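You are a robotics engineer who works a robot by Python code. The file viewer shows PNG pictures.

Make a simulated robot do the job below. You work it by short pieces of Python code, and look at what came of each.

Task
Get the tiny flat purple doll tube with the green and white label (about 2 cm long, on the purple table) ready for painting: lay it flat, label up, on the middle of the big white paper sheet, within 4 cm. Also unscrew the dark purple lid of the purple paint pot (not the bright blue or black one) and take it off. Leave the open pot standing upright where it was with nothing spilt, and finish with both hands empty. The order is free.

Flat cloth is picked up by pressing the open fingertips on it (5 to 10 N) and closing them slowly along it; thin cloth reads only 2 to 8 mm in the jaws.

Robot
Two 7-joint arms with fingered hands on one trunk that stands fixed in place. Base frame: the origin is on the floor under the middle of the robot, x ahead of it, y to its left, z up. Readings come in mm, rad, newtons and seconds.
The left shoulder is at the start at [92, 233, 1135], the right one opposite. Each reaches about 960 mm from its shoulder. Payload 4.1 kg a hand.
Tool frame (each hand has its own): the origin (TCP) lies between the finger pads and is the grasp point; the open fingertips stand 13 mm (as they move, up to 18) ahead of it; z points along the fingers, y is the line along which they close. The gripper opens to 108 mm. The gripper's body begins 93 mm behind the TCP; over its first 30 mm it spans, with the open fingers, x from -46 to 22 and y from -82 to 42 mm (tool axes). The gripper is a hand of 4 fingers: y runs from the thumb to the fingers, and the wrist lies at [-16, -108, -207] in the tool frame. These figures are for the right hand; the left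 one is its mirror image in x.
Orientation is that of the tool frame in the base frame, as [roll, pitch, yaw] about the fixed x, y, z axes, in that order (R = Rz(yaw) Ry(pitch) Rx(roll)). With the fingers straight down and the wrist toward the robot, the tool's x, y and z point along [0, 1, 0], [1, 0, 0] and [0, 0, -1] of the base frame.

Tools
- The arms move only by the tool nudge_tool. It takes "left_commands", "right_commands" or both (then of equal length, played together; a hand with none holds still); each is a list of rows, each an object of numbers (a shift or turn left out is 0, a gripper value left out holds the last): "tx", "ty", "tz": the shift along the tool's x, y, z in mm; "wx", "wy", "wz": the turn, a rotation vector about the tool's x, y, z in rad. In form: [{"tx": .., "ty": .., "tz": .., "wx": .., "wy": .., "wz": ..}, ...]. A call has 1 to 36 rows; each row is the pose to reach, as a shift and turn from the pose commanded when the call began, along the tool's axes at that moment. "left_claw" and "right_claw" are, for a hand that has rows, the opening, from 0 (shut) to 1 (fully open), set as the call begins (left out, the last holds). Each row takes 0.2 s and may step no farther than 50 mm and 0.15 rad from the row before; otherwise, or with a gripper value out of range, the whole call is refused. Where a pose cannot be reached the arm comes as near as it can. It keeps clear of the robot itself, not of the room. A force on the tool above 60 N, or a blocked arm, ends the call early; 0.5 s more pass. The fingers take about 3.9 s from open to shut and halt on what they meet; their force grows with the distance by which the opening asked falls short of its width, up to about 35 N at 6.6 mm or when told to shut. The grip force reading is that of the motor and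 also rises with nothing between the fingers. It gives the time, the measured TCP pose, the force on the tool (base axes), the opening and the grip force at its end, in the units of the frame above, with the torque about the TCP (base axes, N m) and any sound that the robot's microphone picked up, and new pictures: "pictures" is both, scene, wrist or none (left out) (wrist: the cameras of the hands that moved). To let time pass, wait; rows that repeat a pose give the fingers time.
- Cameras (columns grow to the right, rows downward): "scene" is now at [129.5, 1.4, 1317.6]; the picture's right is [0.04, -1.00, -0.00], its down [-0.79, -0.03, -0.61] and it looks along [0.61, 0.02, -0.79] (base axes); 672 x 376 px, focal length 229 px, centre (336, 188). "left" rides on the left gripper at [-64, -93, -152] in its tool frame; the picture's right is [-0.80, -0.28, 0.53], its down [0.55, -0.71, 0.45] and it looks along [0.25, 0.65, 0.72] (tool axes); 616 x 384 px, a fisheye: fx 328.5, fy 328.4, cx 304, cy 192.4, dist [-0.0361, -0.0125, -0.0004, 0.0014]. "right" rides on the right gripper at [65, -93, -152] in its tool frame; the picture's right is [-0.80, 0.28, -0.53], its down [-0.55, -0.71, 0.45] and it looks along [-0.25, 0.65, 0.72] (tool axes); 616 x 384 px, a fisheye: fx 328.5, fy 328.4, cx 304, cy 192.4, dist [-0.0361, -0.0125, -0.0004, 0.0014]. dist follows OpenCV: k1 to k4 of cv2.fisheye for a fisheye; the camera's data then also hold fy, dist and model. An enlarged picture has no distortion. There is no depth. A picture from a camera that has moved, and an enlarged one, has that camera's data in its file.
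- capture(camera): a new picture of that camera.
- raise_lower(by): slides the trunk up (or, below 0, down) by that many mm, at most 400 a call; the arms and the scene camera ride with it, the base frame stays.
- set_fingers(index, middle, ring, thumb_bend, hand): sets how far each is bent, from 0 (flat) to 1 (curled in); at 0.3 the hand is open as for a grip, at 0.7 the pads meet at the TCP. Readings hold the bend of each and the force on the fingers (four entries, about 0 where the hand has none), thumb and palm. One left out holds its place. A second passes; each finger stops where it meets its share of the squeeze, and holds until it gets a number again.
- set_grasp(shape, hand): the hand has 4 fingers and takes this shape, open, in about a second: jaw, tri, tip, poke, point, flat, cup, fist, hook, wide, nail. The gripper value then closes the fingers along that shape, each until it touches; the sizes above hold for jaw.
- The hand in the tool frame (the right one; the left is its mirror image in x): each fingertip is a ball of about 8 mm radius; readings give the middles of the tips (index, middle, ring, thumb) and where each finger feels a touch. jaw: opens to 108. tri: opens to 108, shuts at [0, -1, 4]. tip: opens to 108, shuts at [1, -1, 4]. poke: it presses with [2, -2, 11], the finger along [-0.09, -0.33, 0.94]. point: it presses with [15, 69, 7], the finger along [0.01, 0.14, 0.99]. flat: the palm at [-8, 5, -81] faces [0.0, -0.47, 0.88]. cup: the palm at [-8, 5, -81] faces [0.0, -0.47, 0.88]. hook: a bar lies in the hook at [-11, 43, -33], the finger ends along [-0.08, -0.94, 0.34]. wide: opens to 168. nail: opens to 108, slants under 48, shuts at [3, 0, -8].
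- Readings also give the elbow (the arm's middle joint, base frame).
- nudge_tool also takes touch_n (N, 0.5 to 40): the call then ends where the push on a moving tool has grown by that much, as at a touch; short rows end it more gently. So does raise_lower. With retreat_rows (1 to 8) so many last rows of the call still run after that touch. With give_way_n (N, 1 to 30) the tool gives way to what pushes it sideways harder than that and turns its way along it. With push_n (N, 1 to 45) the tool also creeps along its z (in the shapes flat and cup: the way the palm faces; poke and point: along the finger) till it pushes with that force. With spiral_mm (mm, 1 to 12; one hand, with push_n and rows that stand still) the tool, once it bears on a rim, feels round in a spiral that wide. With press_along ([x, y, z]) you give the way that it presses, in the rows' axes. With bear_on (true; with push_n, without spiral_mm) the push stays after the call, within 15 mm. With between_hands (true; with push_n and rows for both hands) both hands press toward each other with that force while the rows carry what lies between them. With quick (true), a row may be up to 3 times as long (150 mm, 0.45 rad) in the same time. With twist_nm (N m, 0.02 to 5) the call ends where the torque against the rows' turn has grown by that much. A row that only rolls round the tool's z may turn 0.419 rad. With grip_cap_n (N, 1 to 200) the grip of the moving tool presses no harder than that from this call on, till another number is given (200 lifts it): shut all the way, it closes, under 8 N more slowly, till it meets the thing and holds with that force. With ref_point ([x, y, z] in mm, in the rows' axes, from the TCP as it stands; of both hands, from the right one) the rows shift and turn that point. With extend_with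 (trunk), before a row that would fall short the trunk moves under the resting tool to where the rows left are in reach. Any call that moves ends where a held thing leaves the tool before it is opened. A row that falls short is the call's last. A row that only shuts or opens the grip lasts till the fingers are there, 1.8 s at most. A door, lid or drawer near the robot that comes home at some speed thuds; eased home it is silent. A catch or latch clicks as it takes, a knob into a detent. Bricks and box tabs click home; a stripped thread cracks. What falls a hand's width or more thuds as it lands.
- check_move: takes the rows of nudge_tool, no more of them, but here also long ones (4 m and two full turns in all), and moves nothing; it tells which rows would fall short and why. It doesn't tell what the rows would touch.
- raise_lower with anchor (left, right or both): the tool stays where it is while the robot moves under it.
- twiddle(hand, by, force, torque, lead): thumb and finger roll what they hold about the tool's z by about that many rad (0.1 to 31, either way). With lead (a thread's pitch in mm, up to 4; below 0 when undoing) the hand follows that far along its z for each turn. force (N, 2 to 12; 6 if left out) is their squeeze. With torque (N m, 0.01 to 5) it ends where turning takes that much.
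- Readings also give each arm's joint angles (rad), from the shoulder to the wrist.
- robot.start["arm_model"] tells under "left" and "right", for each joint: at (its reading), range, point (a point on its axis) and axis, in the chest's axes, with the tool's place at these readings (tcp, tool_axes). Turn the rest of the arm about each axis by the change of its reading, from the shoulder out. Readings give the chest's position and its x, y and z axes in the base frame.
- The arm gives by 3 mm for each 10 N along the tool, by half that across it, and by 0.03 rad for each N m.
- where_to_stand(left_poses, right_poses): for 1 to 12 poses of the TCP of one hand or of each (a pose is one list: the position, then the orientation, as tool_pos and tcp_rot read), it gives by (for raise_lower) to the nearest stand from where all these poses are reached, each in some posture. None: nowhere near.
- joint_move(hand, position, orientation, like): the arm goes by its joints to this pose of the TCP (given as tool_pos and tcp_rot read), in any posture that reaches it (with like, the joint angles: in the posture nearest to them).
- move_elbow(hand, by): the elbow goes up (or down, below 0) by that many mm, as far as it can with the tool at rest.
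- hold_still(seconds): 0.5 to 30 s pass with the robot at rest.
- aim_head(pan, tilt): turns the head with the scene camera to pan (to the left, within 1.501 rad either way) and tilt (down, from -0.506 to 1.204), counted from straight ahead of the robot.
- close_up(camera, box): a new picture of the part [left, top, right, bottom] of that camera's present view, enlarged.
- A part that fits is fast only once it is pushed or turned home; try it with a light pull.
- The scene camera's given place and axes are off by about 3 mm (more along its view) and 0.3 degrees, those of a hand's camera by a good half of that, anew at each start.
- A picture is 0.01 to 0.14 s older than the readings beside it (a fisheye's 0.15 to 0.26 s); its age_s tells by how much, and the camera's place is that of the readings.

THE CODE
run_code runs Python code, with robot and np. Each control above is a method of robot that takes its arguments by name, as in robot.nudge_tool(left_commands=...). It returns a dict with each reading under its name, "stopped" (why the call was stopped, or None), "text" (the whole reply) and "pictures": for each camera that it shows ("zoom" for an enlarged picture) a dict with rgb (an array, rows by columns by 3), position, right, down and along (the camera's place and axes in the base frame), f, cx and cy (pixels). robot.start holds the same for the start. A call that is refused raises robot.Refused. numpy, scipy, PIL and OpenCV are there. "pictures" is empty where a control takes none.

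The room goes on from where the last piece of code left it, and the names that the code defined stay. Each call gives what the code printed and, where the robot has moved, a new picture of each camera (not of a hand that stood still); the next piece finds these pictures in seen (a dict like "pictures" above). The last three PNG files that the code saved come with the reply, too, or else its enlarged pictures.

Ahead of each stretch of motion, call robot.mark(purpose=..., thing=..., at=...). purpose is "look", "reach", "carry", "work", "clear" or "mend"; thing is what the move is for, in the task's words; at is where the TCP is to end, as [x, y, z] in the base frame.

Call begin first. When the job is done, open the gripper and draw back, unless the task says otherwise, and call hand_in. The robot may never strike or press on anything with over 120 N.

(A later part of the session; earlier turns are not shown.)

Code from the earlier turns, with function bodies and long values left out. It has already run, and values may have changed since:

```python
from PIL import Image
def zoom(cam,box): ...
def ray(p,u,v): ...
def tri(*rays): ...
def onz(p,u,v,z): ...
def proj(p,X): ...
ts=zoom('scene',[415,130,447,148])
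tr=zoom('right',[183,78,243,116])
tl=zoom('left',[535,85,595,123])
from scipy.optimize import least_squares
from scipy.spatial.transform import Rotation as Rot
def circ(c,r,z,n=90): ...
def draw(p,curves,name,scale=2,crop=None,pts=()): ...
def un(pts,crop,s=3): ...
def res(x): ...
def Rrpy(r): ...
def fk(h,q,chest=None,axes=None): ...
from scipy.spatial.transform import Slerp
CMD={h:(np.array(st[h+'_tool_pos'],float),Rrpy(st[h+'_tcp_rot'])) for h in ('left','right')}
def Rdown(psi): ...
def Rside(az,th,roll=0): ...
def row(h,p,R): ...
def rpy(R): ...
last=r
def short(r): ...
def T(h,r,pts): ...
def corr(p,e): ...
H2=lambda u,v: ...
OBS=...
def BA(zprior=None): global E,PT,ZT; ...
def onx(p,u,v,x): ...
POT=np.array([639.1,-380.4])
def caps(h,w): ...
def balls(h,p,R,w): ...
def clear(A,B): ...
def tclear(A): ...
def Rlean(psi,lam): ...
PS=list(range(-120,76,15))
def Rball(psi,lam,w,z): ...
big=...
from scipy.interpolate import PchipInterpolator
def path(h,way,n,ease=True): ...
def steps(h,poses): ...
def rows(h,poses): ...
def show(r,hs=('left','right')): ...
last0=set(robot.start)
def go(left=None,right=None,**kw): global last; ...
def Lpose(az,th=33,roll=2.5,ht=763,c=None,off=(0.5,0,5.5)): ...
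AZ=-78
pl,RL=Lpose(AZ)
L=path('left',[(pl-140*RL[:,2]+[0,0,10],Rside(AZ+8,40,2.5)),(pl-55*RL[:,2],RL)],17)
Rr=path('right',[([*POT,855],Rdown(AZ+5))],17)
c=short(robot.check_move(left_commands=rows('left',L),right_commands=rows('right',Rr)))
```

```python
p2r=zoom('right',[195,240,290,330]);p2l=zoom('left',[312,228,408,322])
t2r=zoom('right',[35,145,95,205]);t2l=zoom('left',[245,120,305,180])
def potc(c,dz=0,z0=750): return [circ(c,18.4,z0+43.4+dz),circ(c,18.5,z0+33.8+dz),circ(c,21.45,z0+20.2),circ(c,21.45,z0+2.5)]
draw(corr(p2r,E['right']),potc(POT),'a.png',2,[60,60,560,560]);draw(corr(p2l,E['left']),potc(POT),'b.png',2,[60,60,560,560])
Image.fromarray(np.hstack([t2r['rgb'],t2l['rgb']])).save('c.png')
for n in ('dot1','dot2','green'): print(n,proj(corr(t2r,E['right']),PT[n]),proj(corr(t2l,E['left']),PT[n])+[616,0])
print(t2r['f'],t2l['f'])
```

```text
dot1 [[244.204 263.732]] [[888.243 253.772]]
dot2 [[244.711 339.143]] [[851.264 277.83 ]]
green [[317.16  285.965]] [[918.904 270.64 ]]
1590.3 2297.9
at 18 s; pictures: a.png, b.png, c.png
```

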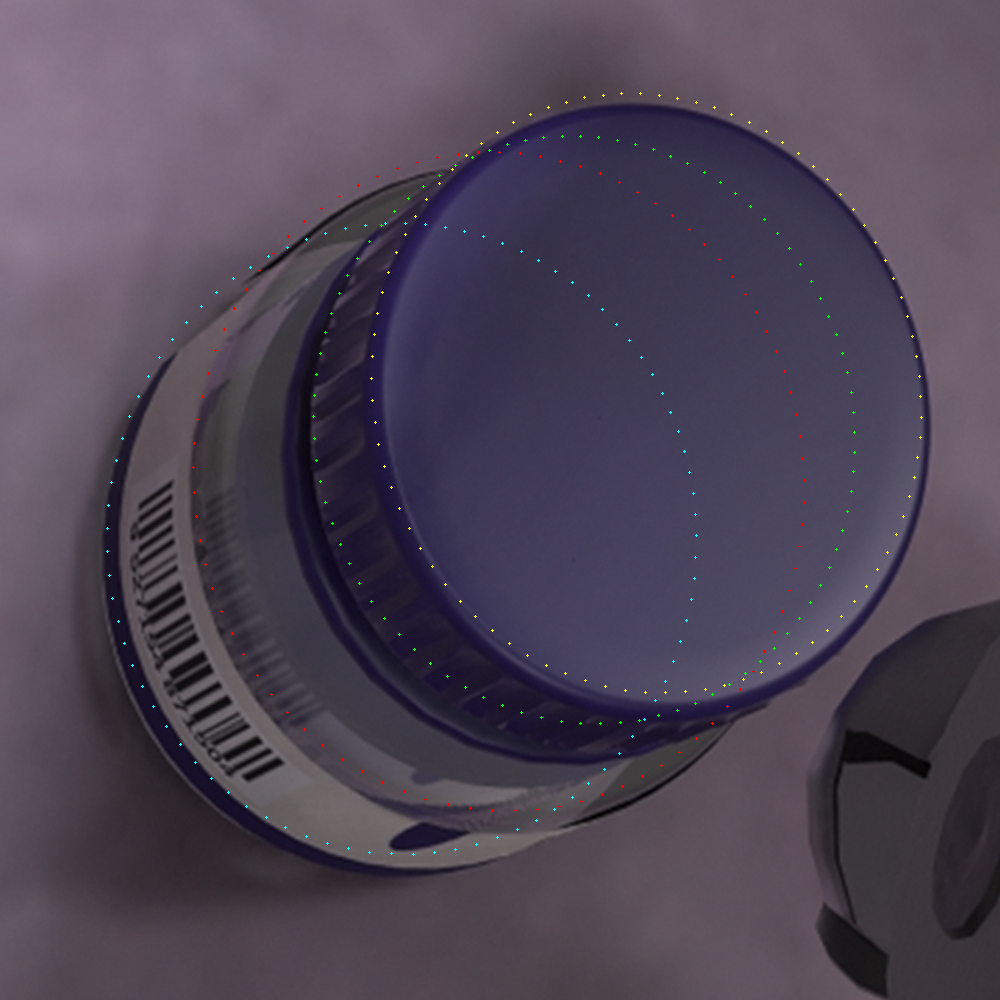

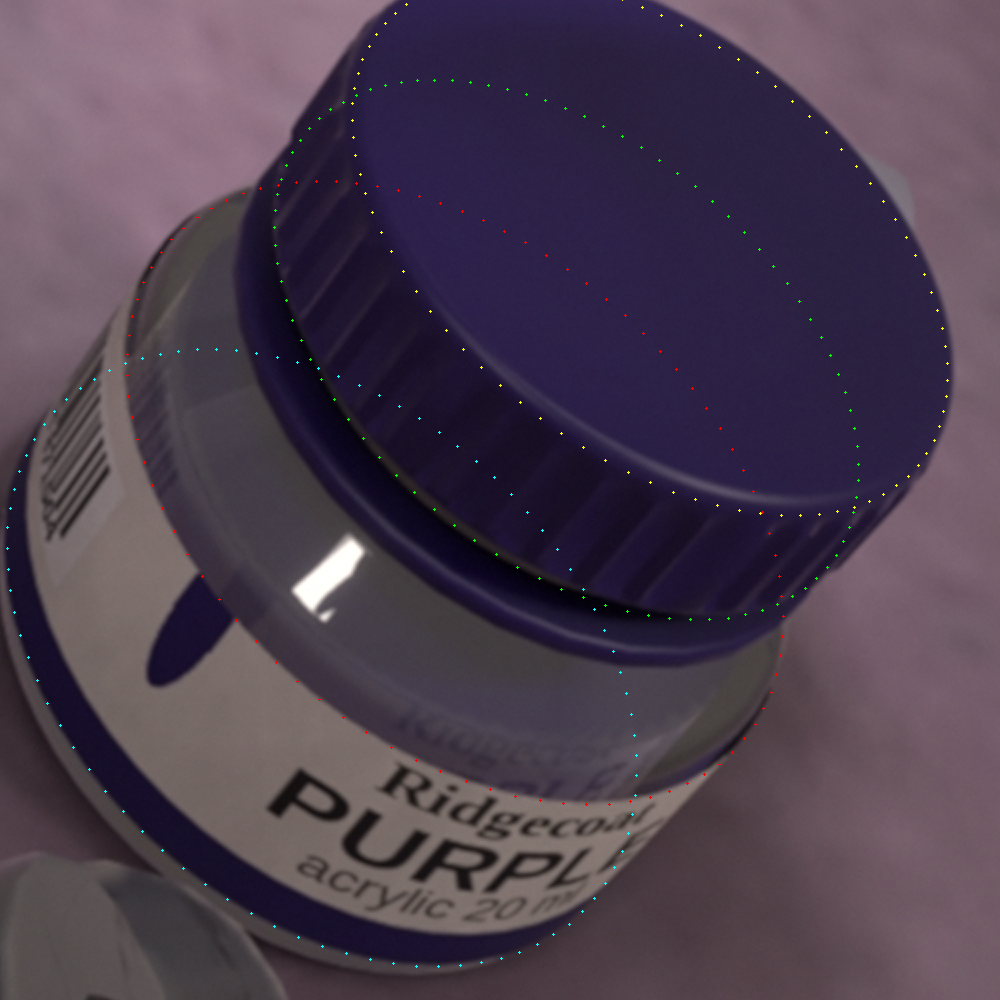

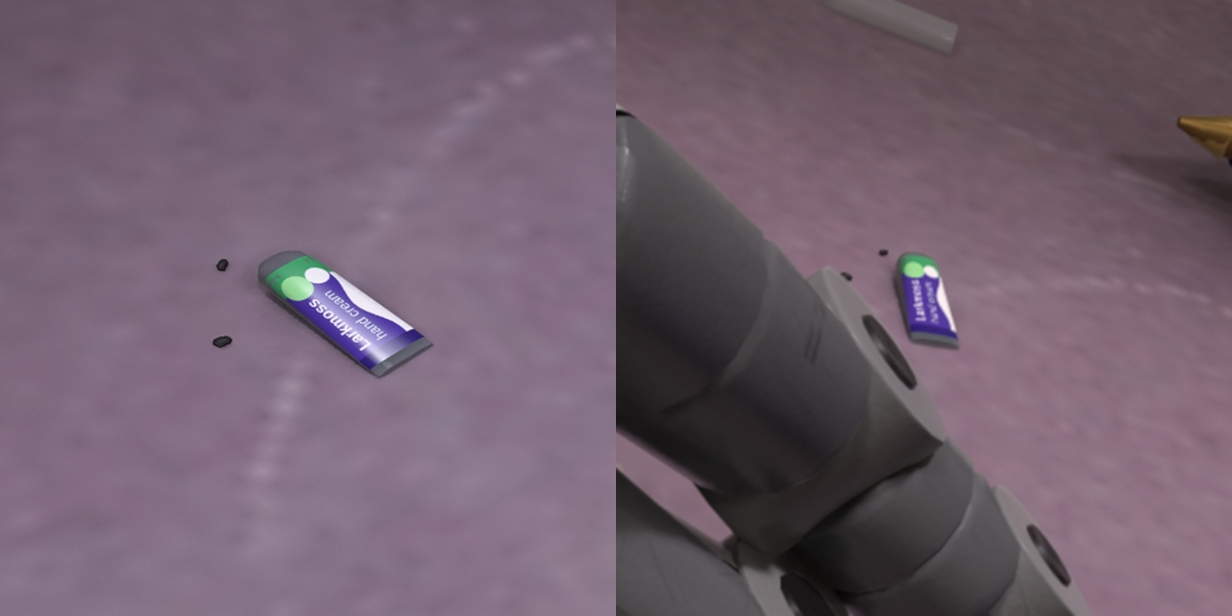

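```python
def fitlid(p,pts,z):
    X=np.array([onz(p,u,v,z)[:2] for u,v in pts])
    s=least_squares(lambda x:np.linalg.norm(X-x[:2],axis=1)-x[2],[*X.mean(0),18]);print('lid',s.x,s.fun.std())
    return proj(p,[*s.x[:2],z])[0]
u1=fitlid(p2r,un([(630,102),(760,134),(870,240),(931,420),(895,575),(800,672),(670,706),(540,672),(430,565),(372,400),(400,260),(490,148)],(60,60),2),793.4)
u2=fitlid(p2l,un([(660,3),(790,92),(890,200),(953,370),(920,475),(800,510),(660,485),(500,388),(400,255),(352,110),(392,8)],(60,60),2),793.4)
OBS['lidc'][1].extend([('right',p2r,*u1),('left',p2l,*u2)])
OBS['dot1'][1].extend([('right',t2r,222.5,265.5),('left',t2l,883.5-616,252.5)])
OBS['dot2'][1].extend([('right',t2r,222,342),('left',t2l,846-616,276.5)])
OBS['green'][1].extend([('right',t2r,296.5,288),('left',t2l,914-616,269.5)])
OBS['gun'][1].append(('left',t2l,1179-616,122))
OBS['tcl']=(0,[('scene',ts,335,226),('right',tr,297,340),('left',tl,273,361),('right',t2r,379,376),('left',t2l,911-616,342)])
OBS['tcr']=(0,[('scene',ts,366,223),('right',tr,326,353),('left',tl,291,346),('right',t2r,433,344),('left',t2l,959-616,347)])
OBS['white']=(0,[('scene',ts,337,172.5),('right',tr,339,302),('left',tl,239,329),('right',t2r,317,275),('left',t2l,931.5-616,272)])
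BA()
for n in ('lidc','green','white','tcl','tcr','dot1','pa','pb','pc'): print(n,PT[n],[np.round((proj(corr(p,E[c]),PT[n])[0]-[u,v])/p['f']*np.dot(PT[n]-p['position'],p['along']),1).tolist() for c,p,u,v in OBS[n][1]])
h2=zoom('right',[110,270,300,384])
pL=np.array(last['left_tool_pos']);RLm=Rrpy(last['left_tcp_rot'])
Bl=balls('left',pL,RLm,64)
draw(corr(h2,E['right']),[Bl[0][[n in('itip','idip','imid','ipip','iprox','ttip','tmid','mprox','mmid') for n in Bl[2]]]],'a.png',2,None,T('left',last,last['left_fingertips']))
```

```text
lid [ 638.967 -379.716   18.447] 0.1701386428980732
lid [ 641.492 -382.977   19.024] 0.2231749797777191
rms 0.4744504806104873 table 749.6732524413593 +- 1.2993241116312848
{'scene': array([ 3.618,  0.425,  5.132,  1.117,  1.829, -1.061]), 'right': array([ 0.081, -0.158,  1.034,  2.136,  0.701,  2.729]), 'left': array([-0.407,  0.285,  2.195, -2.678, -2.608,  1.617])}
lidc [ 639.646 -380.054  794.357] [[0.6, -0.2], [0.1, 0.2], [-0.1, 0.1], [0.0, -0.0]]
green [ 814.804 -328.497  753.139] [[-0.1, 0.1], [-0.1, -0.0], [0.0, -0.1], [0.0, -0.0], [-0.0, 0.0]]
white [ 815.335 -331.238  753.276] [[-0.0, -0.0], [0.1, 0.0], [-0.1, -0.0], [0.0, 0.0], [-0.1, -0.1]]
tcl [ 800.739 -328.95   749.387] [[0.0, 0.1], [-0.1, -0.4], [-0.4, 0.3], [0.1, -0.0], [0.1, -0.0]]
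tcr [ 801.825 -336.129  749.778] [[-0.0, -0.0], [-0.0, 0.2], [0.4, -0.1], [-0.1, -0.1], [-0.1, 0.1]]
dot1 [ 823.533 -324.985  749.599] [[-0.1, 0.0], [-0.1, -0.1], [0.0, -0.1], [0.0, -0.0], [-0.1, -0.0]]
pa [840.329 145.592 749.655] [[0.2, -0.2], [-0.4, 0.7]]
pb [844.207 -70.194 749.646] [[0.0, -0.1], [-0.1, -0.0], [0.1, -0.1]]
pc [565.74  -75.896 749.687] [[0.2, -0.2], [-0.7, 0.4], [-0.0, 0.7]]
at 18 s; pictures: a.png
```

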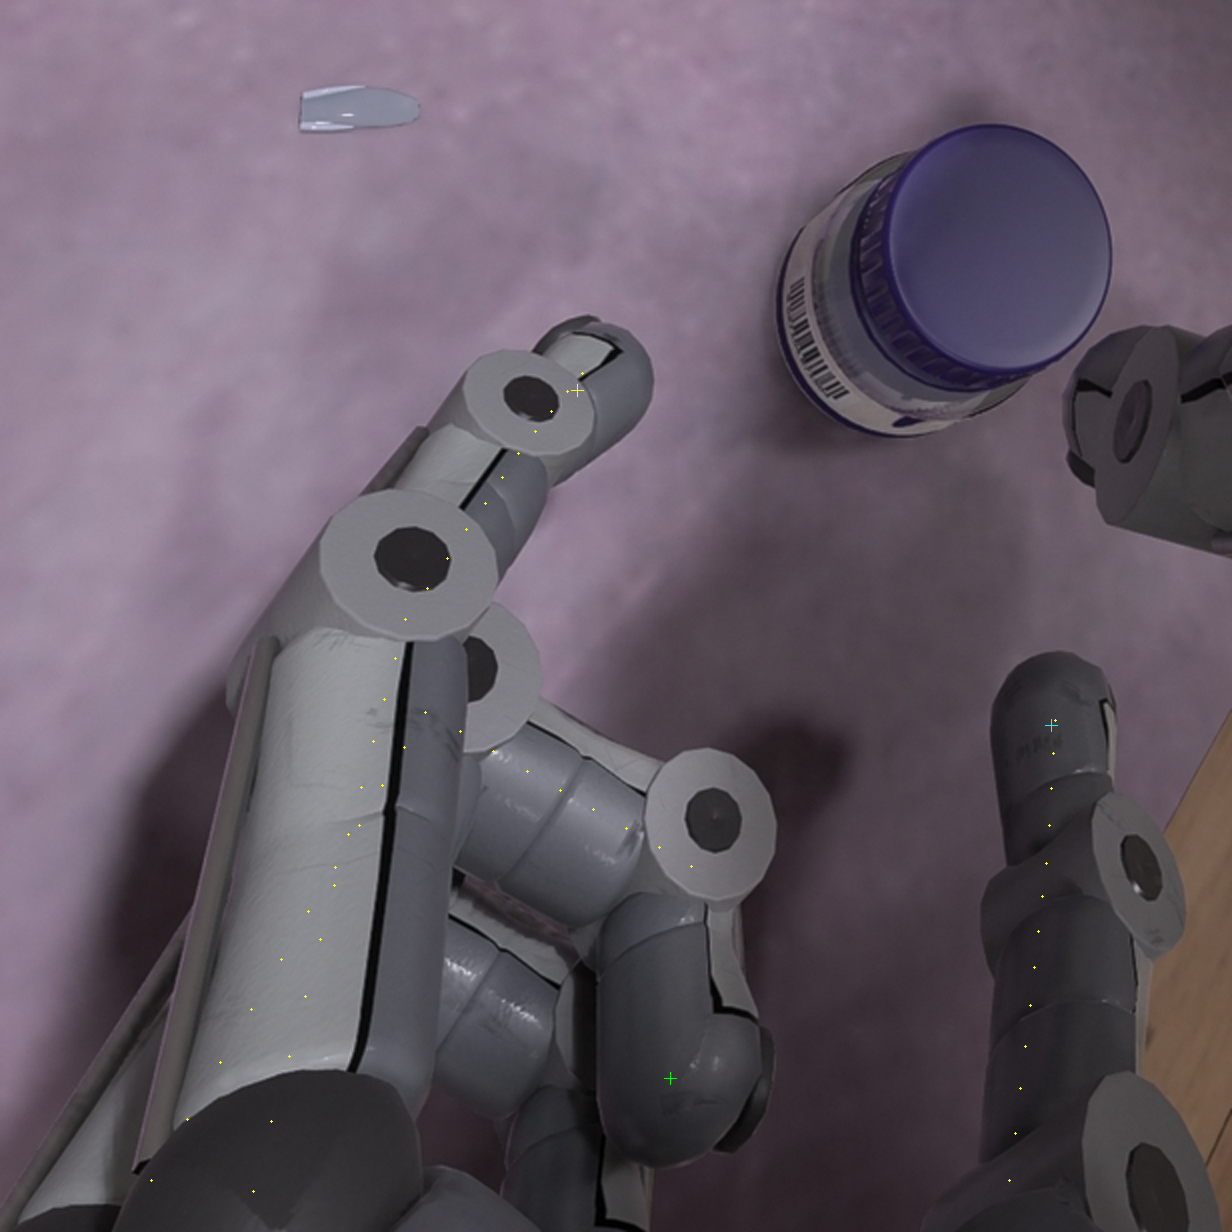

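```python
POT=np.array([639.6,-380.1])
def err(h): return np.array(last[h+'_tool_pos'])-CMD[h][0]
pl,RL=Lpose(AZ,33,2.0,762.7,off=(1.7,-0.3,3.4))
eL=err('left');print(eL,err('right'))
L=path('left',[(pl-0.7*eL,RL)],6)
robot.mark(purpose='reach',thing='purple paint pot',at=[float(v) for v in pl])
Rr=path('right',[([*POT,822],Rdown(AZ-5))],6)
print([clear(balls('left',*a,64),balls('right',*b,52))[0] for a,b in zip(L,Rr)])
r=go(L,Rr,touch_n=5)
print(err('left'),err('right'));print(T('left',r,r['left_fingertips']),T('left',r,r['left_fingertips'])[[0,3]].mean(0))
a=zoom('right',[140,200,350,384]);b=zoom('left',[220,160,400,340])
```

```text
[ 1.717  0.438 -0.838] [-0.1 -0.6  0.6]
[43.0, 36.8, 30.5, 25.4, 17.7, 12.4]
t 21.1 stopped None {"left joints allow a turn about the tool's z of": [0.349, -0.698], "right joints allow a turn about the tool's z of": [0.698, -1.92]}
  left [640.6, -376.2, 767.6] [3.072, 0.99, 1.723] F [-1.0, 0.2, 0.1] T [-0.04, -0.02, 0.0] w 64.6 g 0.1 ff [0.1, 0.0, 0.0, 0.0, 0.2, 0.1] tips [0.5, 39.3, 3.9] [4.3, -39.9, 3.0]
  right [640.5, -380.2, 821.4] [3.142, -0.001, 0.12] F [0.6, -0.3, 0.8] T [0.0, 0.03, 0.0] w 51.5 g 0.0 ff [0.0, 0.1, 0.1, 0.0, 0.1, 0.0] tips [-0.3, 33.3, 4.2] [-3.5, -34.0, 3.7]
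[2.421 2.285 1.027] [ 0.9 -0.1 -0.6]
[[ 679.725 -370.9    766.547]
 [ 625.832 -329.435  787.805]
 [ 618.739 -314.018  777.699]
 [ 601.836 -384.637  760.841]] [ 640.781 -377.769  763.694]
at 21 s; pictures: scene, right, left, 060_zoom.png, 061_zoom.png
```

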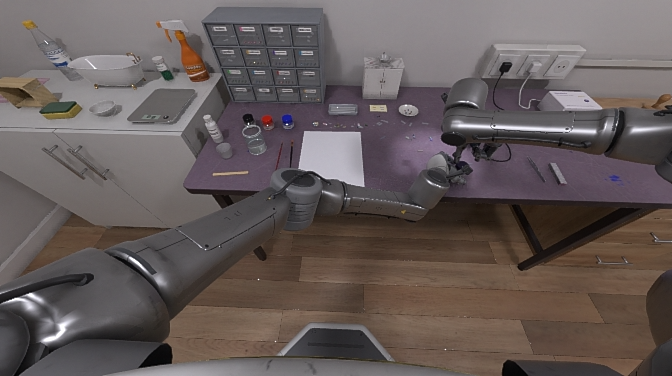

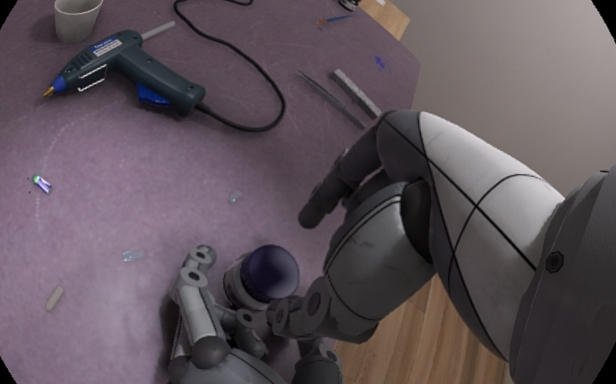

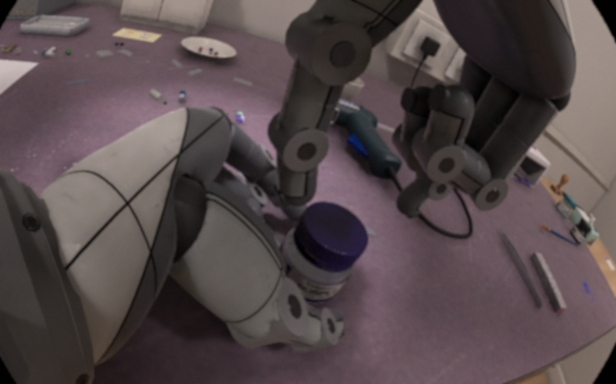

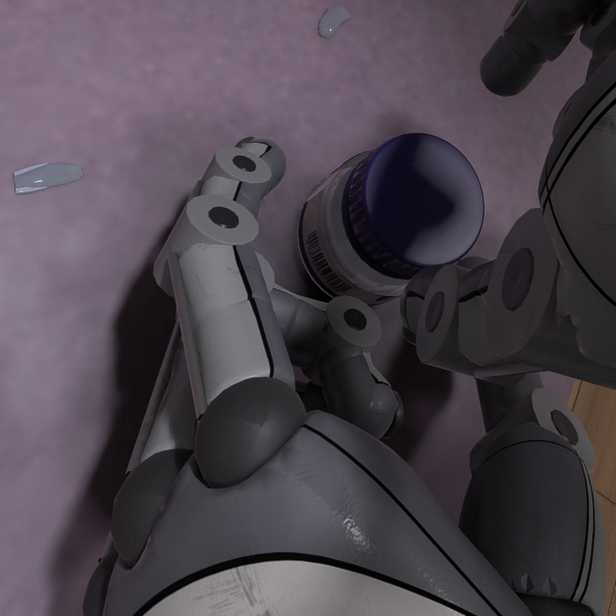

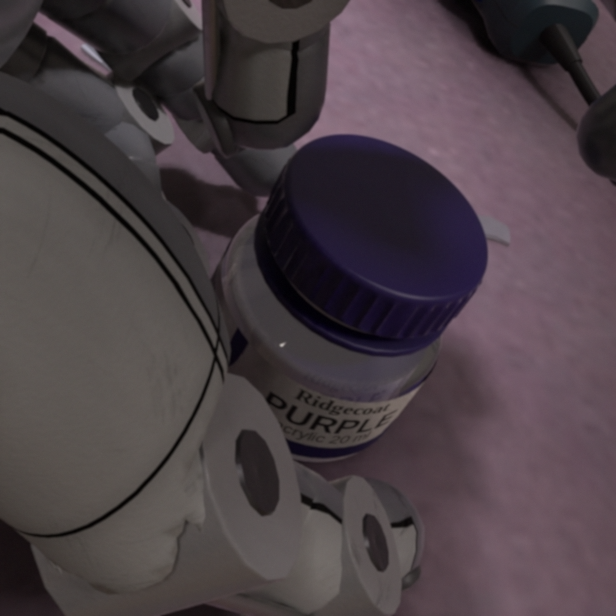

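```python
p0,R0=CMD['left'];tgt=p0+np.array([-1.2,-2.5,-0.9])
r=go(left=[(tgt,R0)]*3,left_claw=0.0,grip_cap_n=28)
print(err('left'));print(T('left',r,r['left_fingertips']),T('left',r,r['left_fingertips'])[[0,3]].mean(0),r['left_fingertips'],r['left_bend'])
a=zoom('right',[180,215,340,375]);b=zoom('left',[255,185,395,325])
draw(corr(a,E['right']),potc(POT,0,750.3),'a.png',1);draw(corr(b,E['left']),potc(POT,0,750.3),'b.png',1)
```

```text
t 22.9 stopped None {'left_mean force': [0.11, 0.24, 0.1], 'left_touch': [[0.2, 15.7, 4.0], None, None, [2.6, -25.0, 3.3]], 'right_mean force': [-0.22, -0.12, 0.09], "left joints allow a turn about the tool's z of": [0.349, -0.698]}
  left [638.9, -379.1, 766.8] [3.075, 0.992, 1.726] F [-0.1, 1.0, -0.2] T [-0.01, -0.01, 0.0] w 35.5 g 27.7 ff [24.1, 0.0, 0.0, 0.0, 24.1, 0.1] tips [-0.1, 20.7, 3.5] [1.9, -30.2, 2.9]
  right [640.8, -380.1, 821.6] [3.14, -0.001, 0.12] F [-0.6, -1.2, -0.5] T [0.03, 0.0, 0.0] w 51.5 g 0.0 ff [0.0, 0.0, 0.1, 0.0, 0.0, 0.1] tips [-0.3, 33.3, 4.2] [-3.5, -34.0, 3.7]
[1.921 1.885 1.127]
[[ 659.818 -377.674  765.727]
 [ 623.323 -330.802  789.161]
 [ 617.517 -314.74   778.496]
 [ 609.794 -386.757  762.527]] [ 634.806 -382.215  764.127] [[-0.1, 20.7, 3.5], [8.7, -4.3, -54.6], [26.8, -7.0, -63.0], [1.9, -30.2, 2.9]] [0.61, 0.95, 0.97, 0.55]
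at 23 s; pictures: scene, left, a.png, b.png
```

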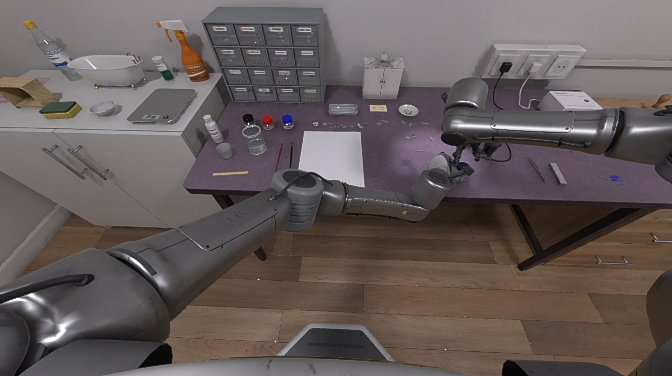

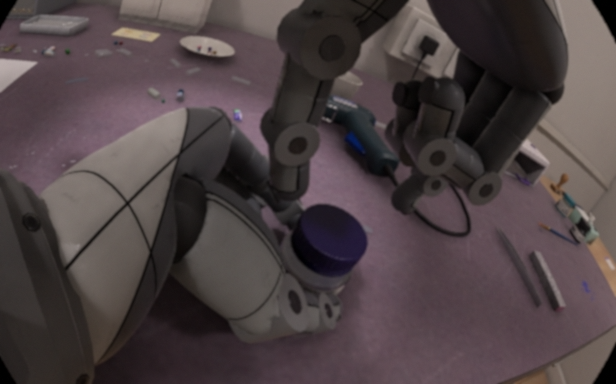

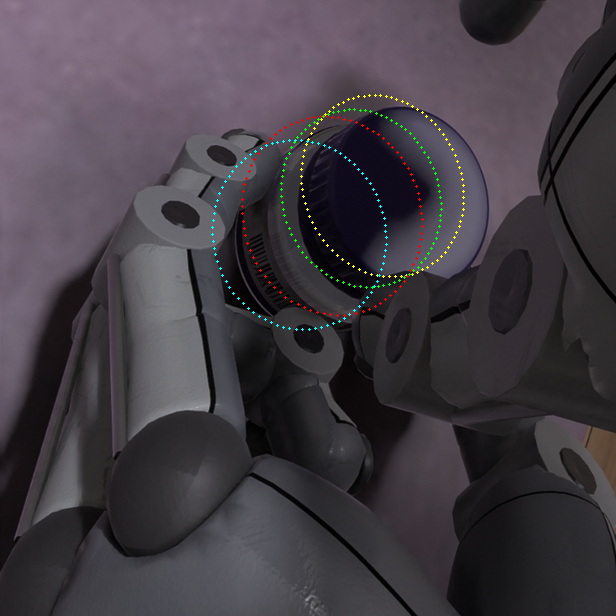

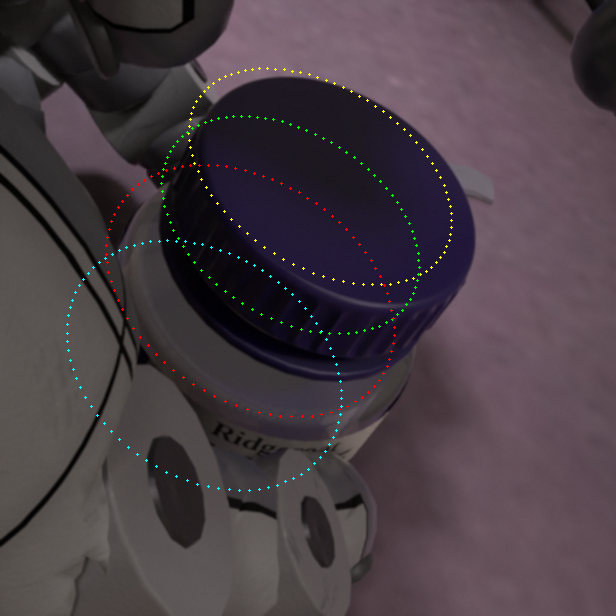

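```python
a=zoom('right',[228,232,318,322]);b=zoom('left',[278,195,378,295])
ac,bc=corr(a,E['right']),corr(b,E['left'])
c=np.array([634.8,-382.0])
draw(ac,potc(c,0,750.3),'a.png',2,[40,40,580,580]);draw(bc,potc(c,0,750.3),'b.png',2,[20,20,580,580])
```

```text
at 23 s; pictures: a.png, b.png
```

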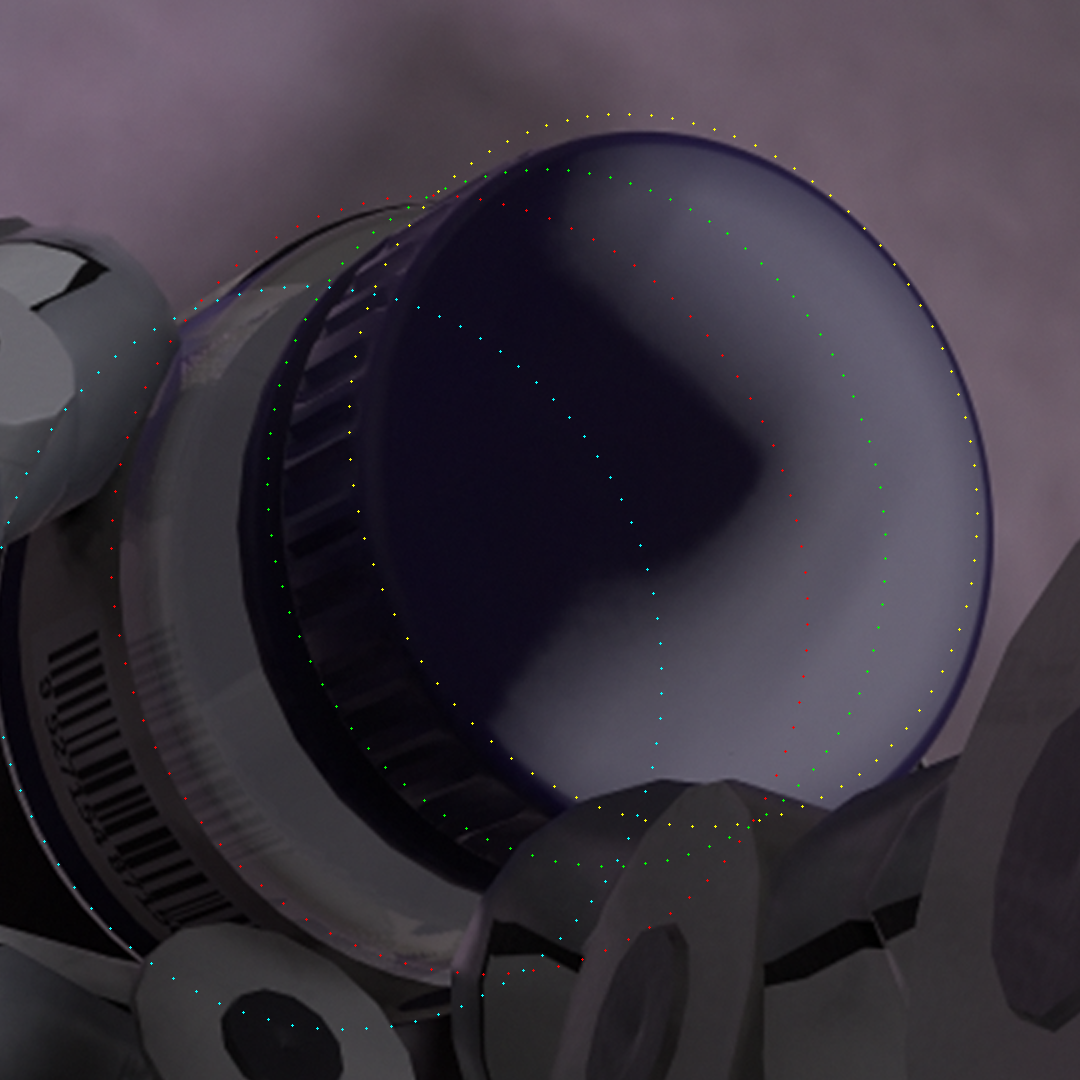

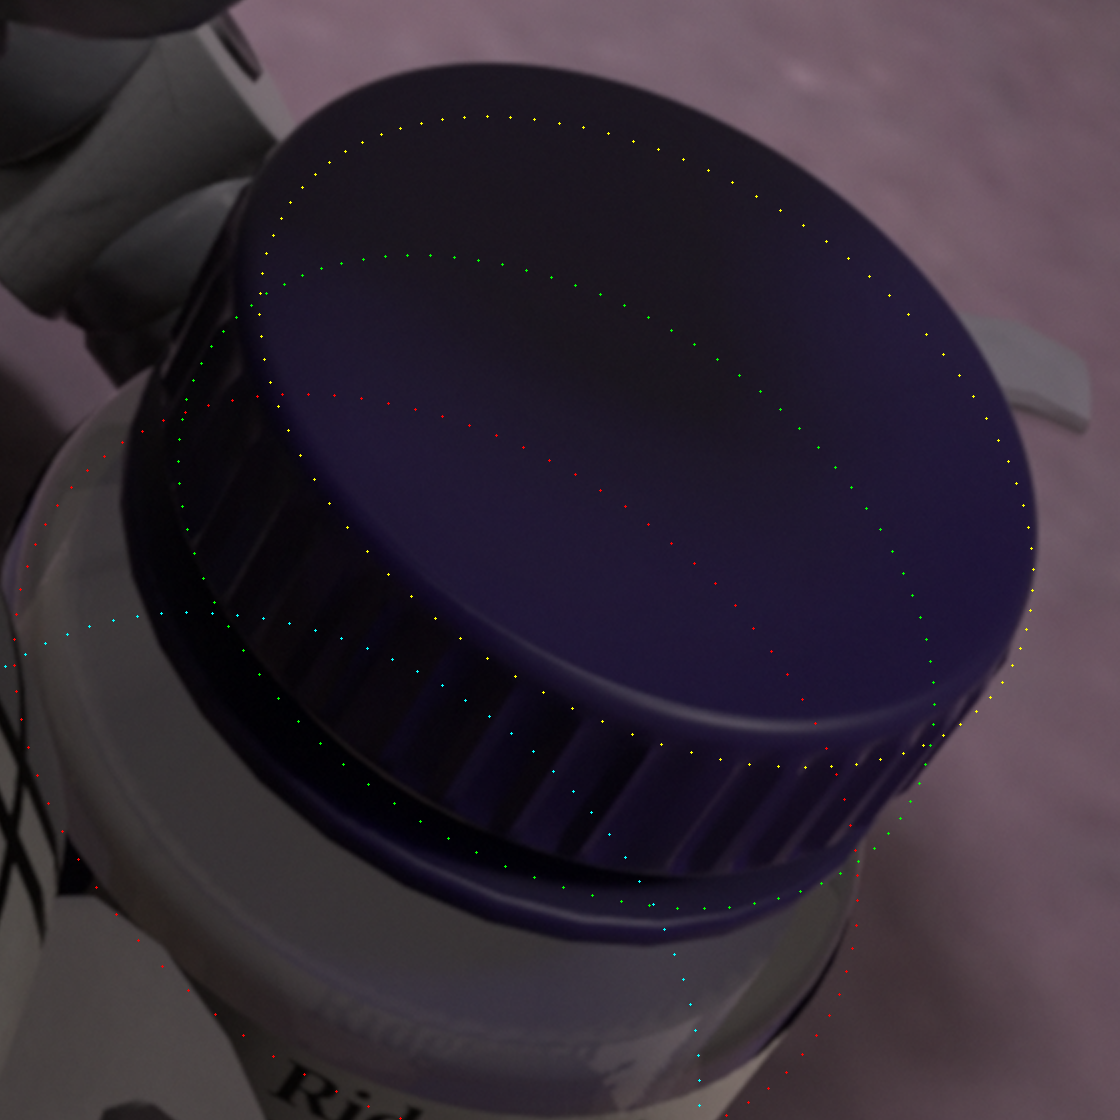

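```python
Ar={'top':un([(640,130),(760,158),(880,245),(965,385),(993,535),(975,670),(915,770),(520,158),(410,265),(365,450),(400,625),(490,745)],(40,40),2),
    'lb':un([(284,500),(300,370),(305,635)],(40,40),2),
    'lt':un([(120,560),(140,710),(215,850),(320,940),(430,982),(290,240),(390,205)],(40,40),2)}
Bl={'top':un([(490,63),(350,95),(262,175),(640,92),(800,172),(940,300),(1020,440),(1037,550),(990,675),(800,738),(600,692),(420,570),(285,395),(240,265)],(20,20),2),
    'lb':un([(165,440),(215,600),(330,735),(450,815),(580,865),(700,878),(830,848)],(20,20),2),
    'lt':un([(110,910),(230,1015),(380,1088),(540,1118),(700,1085),(810,995)],(20,20),2)}
def fitpot(views,free_tilt=True):
    def f(x):
        n=np.array([x[3],x[4],1]);n/=np.linalg.norm(n);out=[]
        for p,D in views:
            for k,(r,dz) in dict(top=(x[5],0),lb=(18.5,-9.9),lt=(21.45,-23.6)).items():
                c=x[:3]+n*dz
                for u,v in D.get(k,[]):
                    o,d=ray(p,u,v);X=o+d*np.dot(c-o,n)/np.dot(d,n);out.append(np.linalg.norm(X-c)-r)
        return np.r_[out,x[3:5]*(1 if free_tilt else 1e4)]
    s=least_squares(f,[635,-382,795,0,0,18.5]);print(s.x,s.fun.std());return s.x
fitpot([(ac,Ar),(bc,Bl)]);fitpot([(ac,Ar),(bc,Bl)],False)
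```

```text
[ 634.242 -380.224  796.629   -0.025    0.002   18.421] 0.23397937092793974
[ 634.384 -380.257  796.585   -0.       0.      18.515] 0.31957635879277785
at 23 s; pictures: none, as the robot has not moved
```

```python
a2=corr(zoom('right',[180,215,340,375]),E['right']);b2=corr(zoom('left',[255,185,395,325]),E['left'])
pt=np.array(last['left_tool_pos']);Rt=Rrpy(last['left_tcp_rot'])
J={}
for n,(p,u,v,x) in dict(idip=(a2,221,156,-9),ipip=(a2,180,214,-14),mdip=(a2,309,338,1.5),tip=(b2,319,530,-8.5),tmcp=(b2,177,491,-11.5)).items():
    J[n]=onx(p,u,v,x);W=pt+Rt@J[n];d=W[:2]-[634.3,-380.2];print(n,J[n],W,np.linalg.norm(d),np.degrees(np.arctan2(d[1],d[0])))
def cyl(top,r,L):
    t=np.linspace(0,2*np.pi,24,endpoint=False)
    return np.array([top+[s,rr*np.cos(a),rr*np.sin(a)] for s in (0,L/2,L) for rr in (r,r/2) for a in t])
PL=np.vstack([cyl(J['idip'],7,15),cyl(J['ipip'],8.5,18),cyl(J['mdip'],7,15),cyl(J['tip'],8.5,20),cyl(J['tmcp'],11.5,24)]);RLr=np.zeros(len(PL))
ft=np.array(last['left_fingertips'])
for a_,b_,r_ in ((ft[0],J['idip']+[7.5,0,0],7.5),(J['idip']+[7.5,0,0],J['ipip']+[9,0,0],8),(J['ipip']+[9,0,0],np.array([-9,32,-82]),10),(ft[3],J['tip']+[10,0,0],8.5),(J['tip']+[10,0,0],J['tmcp']+[12,0,0],10)):
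    PL=np.vstack([PL,np.linspace(a_,b_,10)]);RLr=np.r_[RLr,[r_]*10]
AL=(pt+PL@Rt.T,RLr,['x']*len(PL));AB=balls('left',pt,Rt,42)
LID=np.array([634.3,-380.2,792.])
def Rgrip(psi,dz=0,oy=-4.5):
    R=Rdown(psi);return LID+[0,0,dz]-R@[-0.8,oy,3.6],R
for psi in range(-150,41,10):
    print(psi,'closed',clear(AL,balls('right',*Rgrip(psi,2,0),33)),'open',clear(AL,balls('right',*Rgrip(psi,2),50)),'big',clear(AB,big(balls('right',*Rgrip(psi),50))))
```

```text
idip [-9.    31.224 -9.002] [ 668.418 -370.094  780.384] 35.58342639809778 16.499843483287822
ipip [-14.    39.   -37.18] [ 670.949 -348.205  800.232] 48.64950335376557 41.12129758695352
mdip [  1.5     3.552 -34.364] [ 635.548 -349.542  784.429] 30.68363746986857 87.66884641607224
tip [ -8.5   -41.422 -19.71 ] [ 595.302 -376.3    783.165] 39.192907553451086 174.28908918970183
tmcp [-11.5   -45.459 -53.268] [ 585.071 -351.418  803.846] 57.02540080603863 149.6869341077182
-150 closed (2.9, 'x', 'ttip') open (0.3, 'x', 'ttip') big (27.8, 'iprox', np.str_('tmcp'))
-140 closed (3.6, 'x', 'ttip') open (1.0, 'x', 'ttip') big (24.7, 'palm1', np.str_('tmcp'))
-130 closed (3.5, 'x', 'tip') open (3.3, 'x', 'ttip') big (20.4, 'palm1', np.str_('tmcp'))
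-120 closed (3.8, 'x', 'ttip') open (2.4, 'x', 'ttip') big (17.1, 'palm1', np.str_('tmcp'))
-110 closed (2.2, 'x', 'ttip') open (0.6, 'x', 'ttip') big (15.0, 'palm1', np.str_('tmcp'))
-100 closed (1.3, 'x', 'ttip') open (-0.4, 'x', 'ttip') big (14.4, 'palm1', np.str_('tmcp'))
-90 closed (0.8, 'x', 'ttip') open (-0.7, 'x', 'ttip') big (15.2, 'palm1', np.str_('tmcp'))
-80 closed (0.6, 'x', 'ttip') open (-0.5, 'x', 'ttip') big (17.0, 'palm1', np.str_('tmcp'))
-70 closed (1.8, 'x', 'ttip') open (2.0, 'x', 'ttip') big (18.9, 'tmeta', np.str_('tmcp'))
-60 closed (4.6, 'x', 'ttip') open (5.8, 'x', 'ttip') big (17.5, 'tmeta', np.str_('tmcp'))
-50 closed (7.8, 'x', 'tip') open (6.7, 'x', 'tip') big (16.4, 'cam', np.str_('base'))
-40 closed (6.4, 'x', 'tip') open (4.4, 'x', 'ttip') big (16.0, 'cam', np.str_('base'))
-30 closed (4.2, 'x', 'ttip') open (1.7, 'x', 'ttip') big (19.2, 'cam', np.str_('base'))
-20 closed (2.2, 'x', 'ttip') open (0.0, 'x', 'ttip') big (22.5, 'tmeta', np.str_('tmcp'))
-10 closed (2.1, 'x', 'ttip') open (1.0, 'x', 'ttip') big (13.3, 'cam', np.str_('cam'))
0 closed (3.4, 'x', 'ttip') open (3.5, 'x', 'ttip') big (5.6, 'cam', np.str_('cam'))
10 closed (3.2, 'x', 'itip') open (1.5, 'x', 'itip') big (6.7, 'cam', np.str_('cam'))
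20 closed (2.4, 'x', 'itip') open (-2.6, 'x', 'itip') big (16.0, 'cam', np.str_('cam'))
30 closed (3.2, 'x', 'itip') open (-5.9, 'x', 'itip') big (14.5, 'iprox', np.str_('iprox'))
40 closed (2.7, 'x', 'idip') open (-6.4, 'x', 'itip') big (10.2, 'iprox', np.str_('iprox'))
at 23 s; pictures: 069_zoom.png, 070_zoom.png
```

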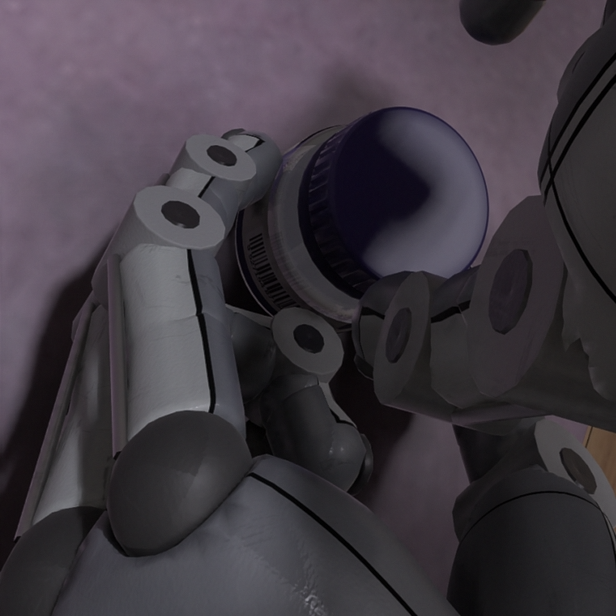

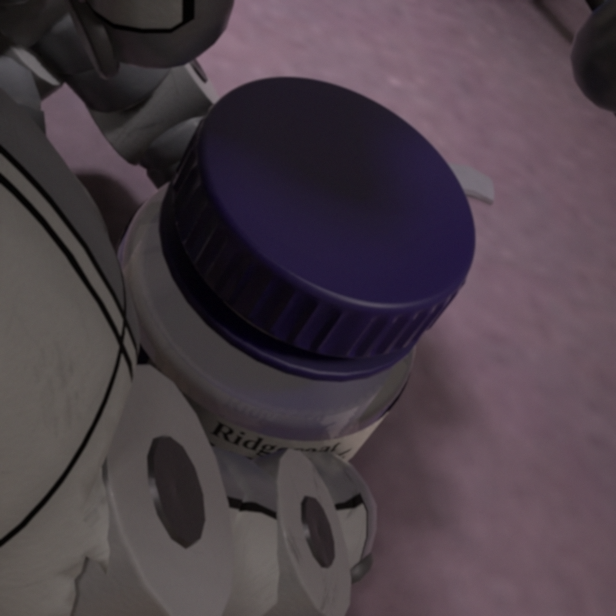

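```python
LID=np.array([634.3,-380.2,792.3])
p,R=Rgrip(-72,0,-4.0)
robot.mark(purpose='reach',thing='dark purple lid',at=[float(v) for v in p])
eR=err('right');print(eR)
Rr=path('right',[(p+[0,0,14]-0.5*eR,R),(p-0.5*eR,R)],4)
r=go(right=Rr,touch_n=4)
print(err('right'),T('right',r,r['right_fingertips'])[[0,3]])
a=zoom('right',[210,170,380,350]);b=zoom('left',[240,160,420,330])
tp=T('right',r,r['right_fingertips'])[[0,3]]
draw(corr(a,E['right']),potc(LID,0,753.2)[:2],'a.png',2,None,tp);draw(corr(b,E['left']),potc(LID,0,753.2)[:2],'b.png',2,None,tp)
```

```text
[ 1.2  0.  -0.4]
t 24.7 stopped None {'left_touch': [[0.4, 16.3, 4.5], None, None, [3.2, -24.3, 3.4]], "right joints allow a turn about the tool's z of": [0.873, -1.745]}
  left [639.0, -379.0, 766.9] [3.071, 0.992, 1.723] F [0.6, 0.2, -0.2] T [0.01, 0.0, -0.02] w 30.8 g 27.7 ff [26.2, 0.0, 0.0, 0.0, 26.3, 0.1] tips [-0.1, 20.8, 3.9] [2.2, -29.4, 3.5]
  right [634.9, -382.4, 796.3] [-3.141, -0.001, 0.31] F [-0.9, 0.6, 0.0] T [0.01, -0.01, 0.01] w 51.5 g 0.1 ff [0.0, 0.0, 0.1, 0.0, 0.1, 0.0] tips [-0.3, 33.3, 4.2] [-3.5, -34.0, 3.7]
[-0.797  1.357  0.2  ] [[ 644.776 -414.201  792.08 ]
 [ 621.198 -351.085  792.617]]
at 25 s; pictures: scene, right, left, a.png, b.png
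```

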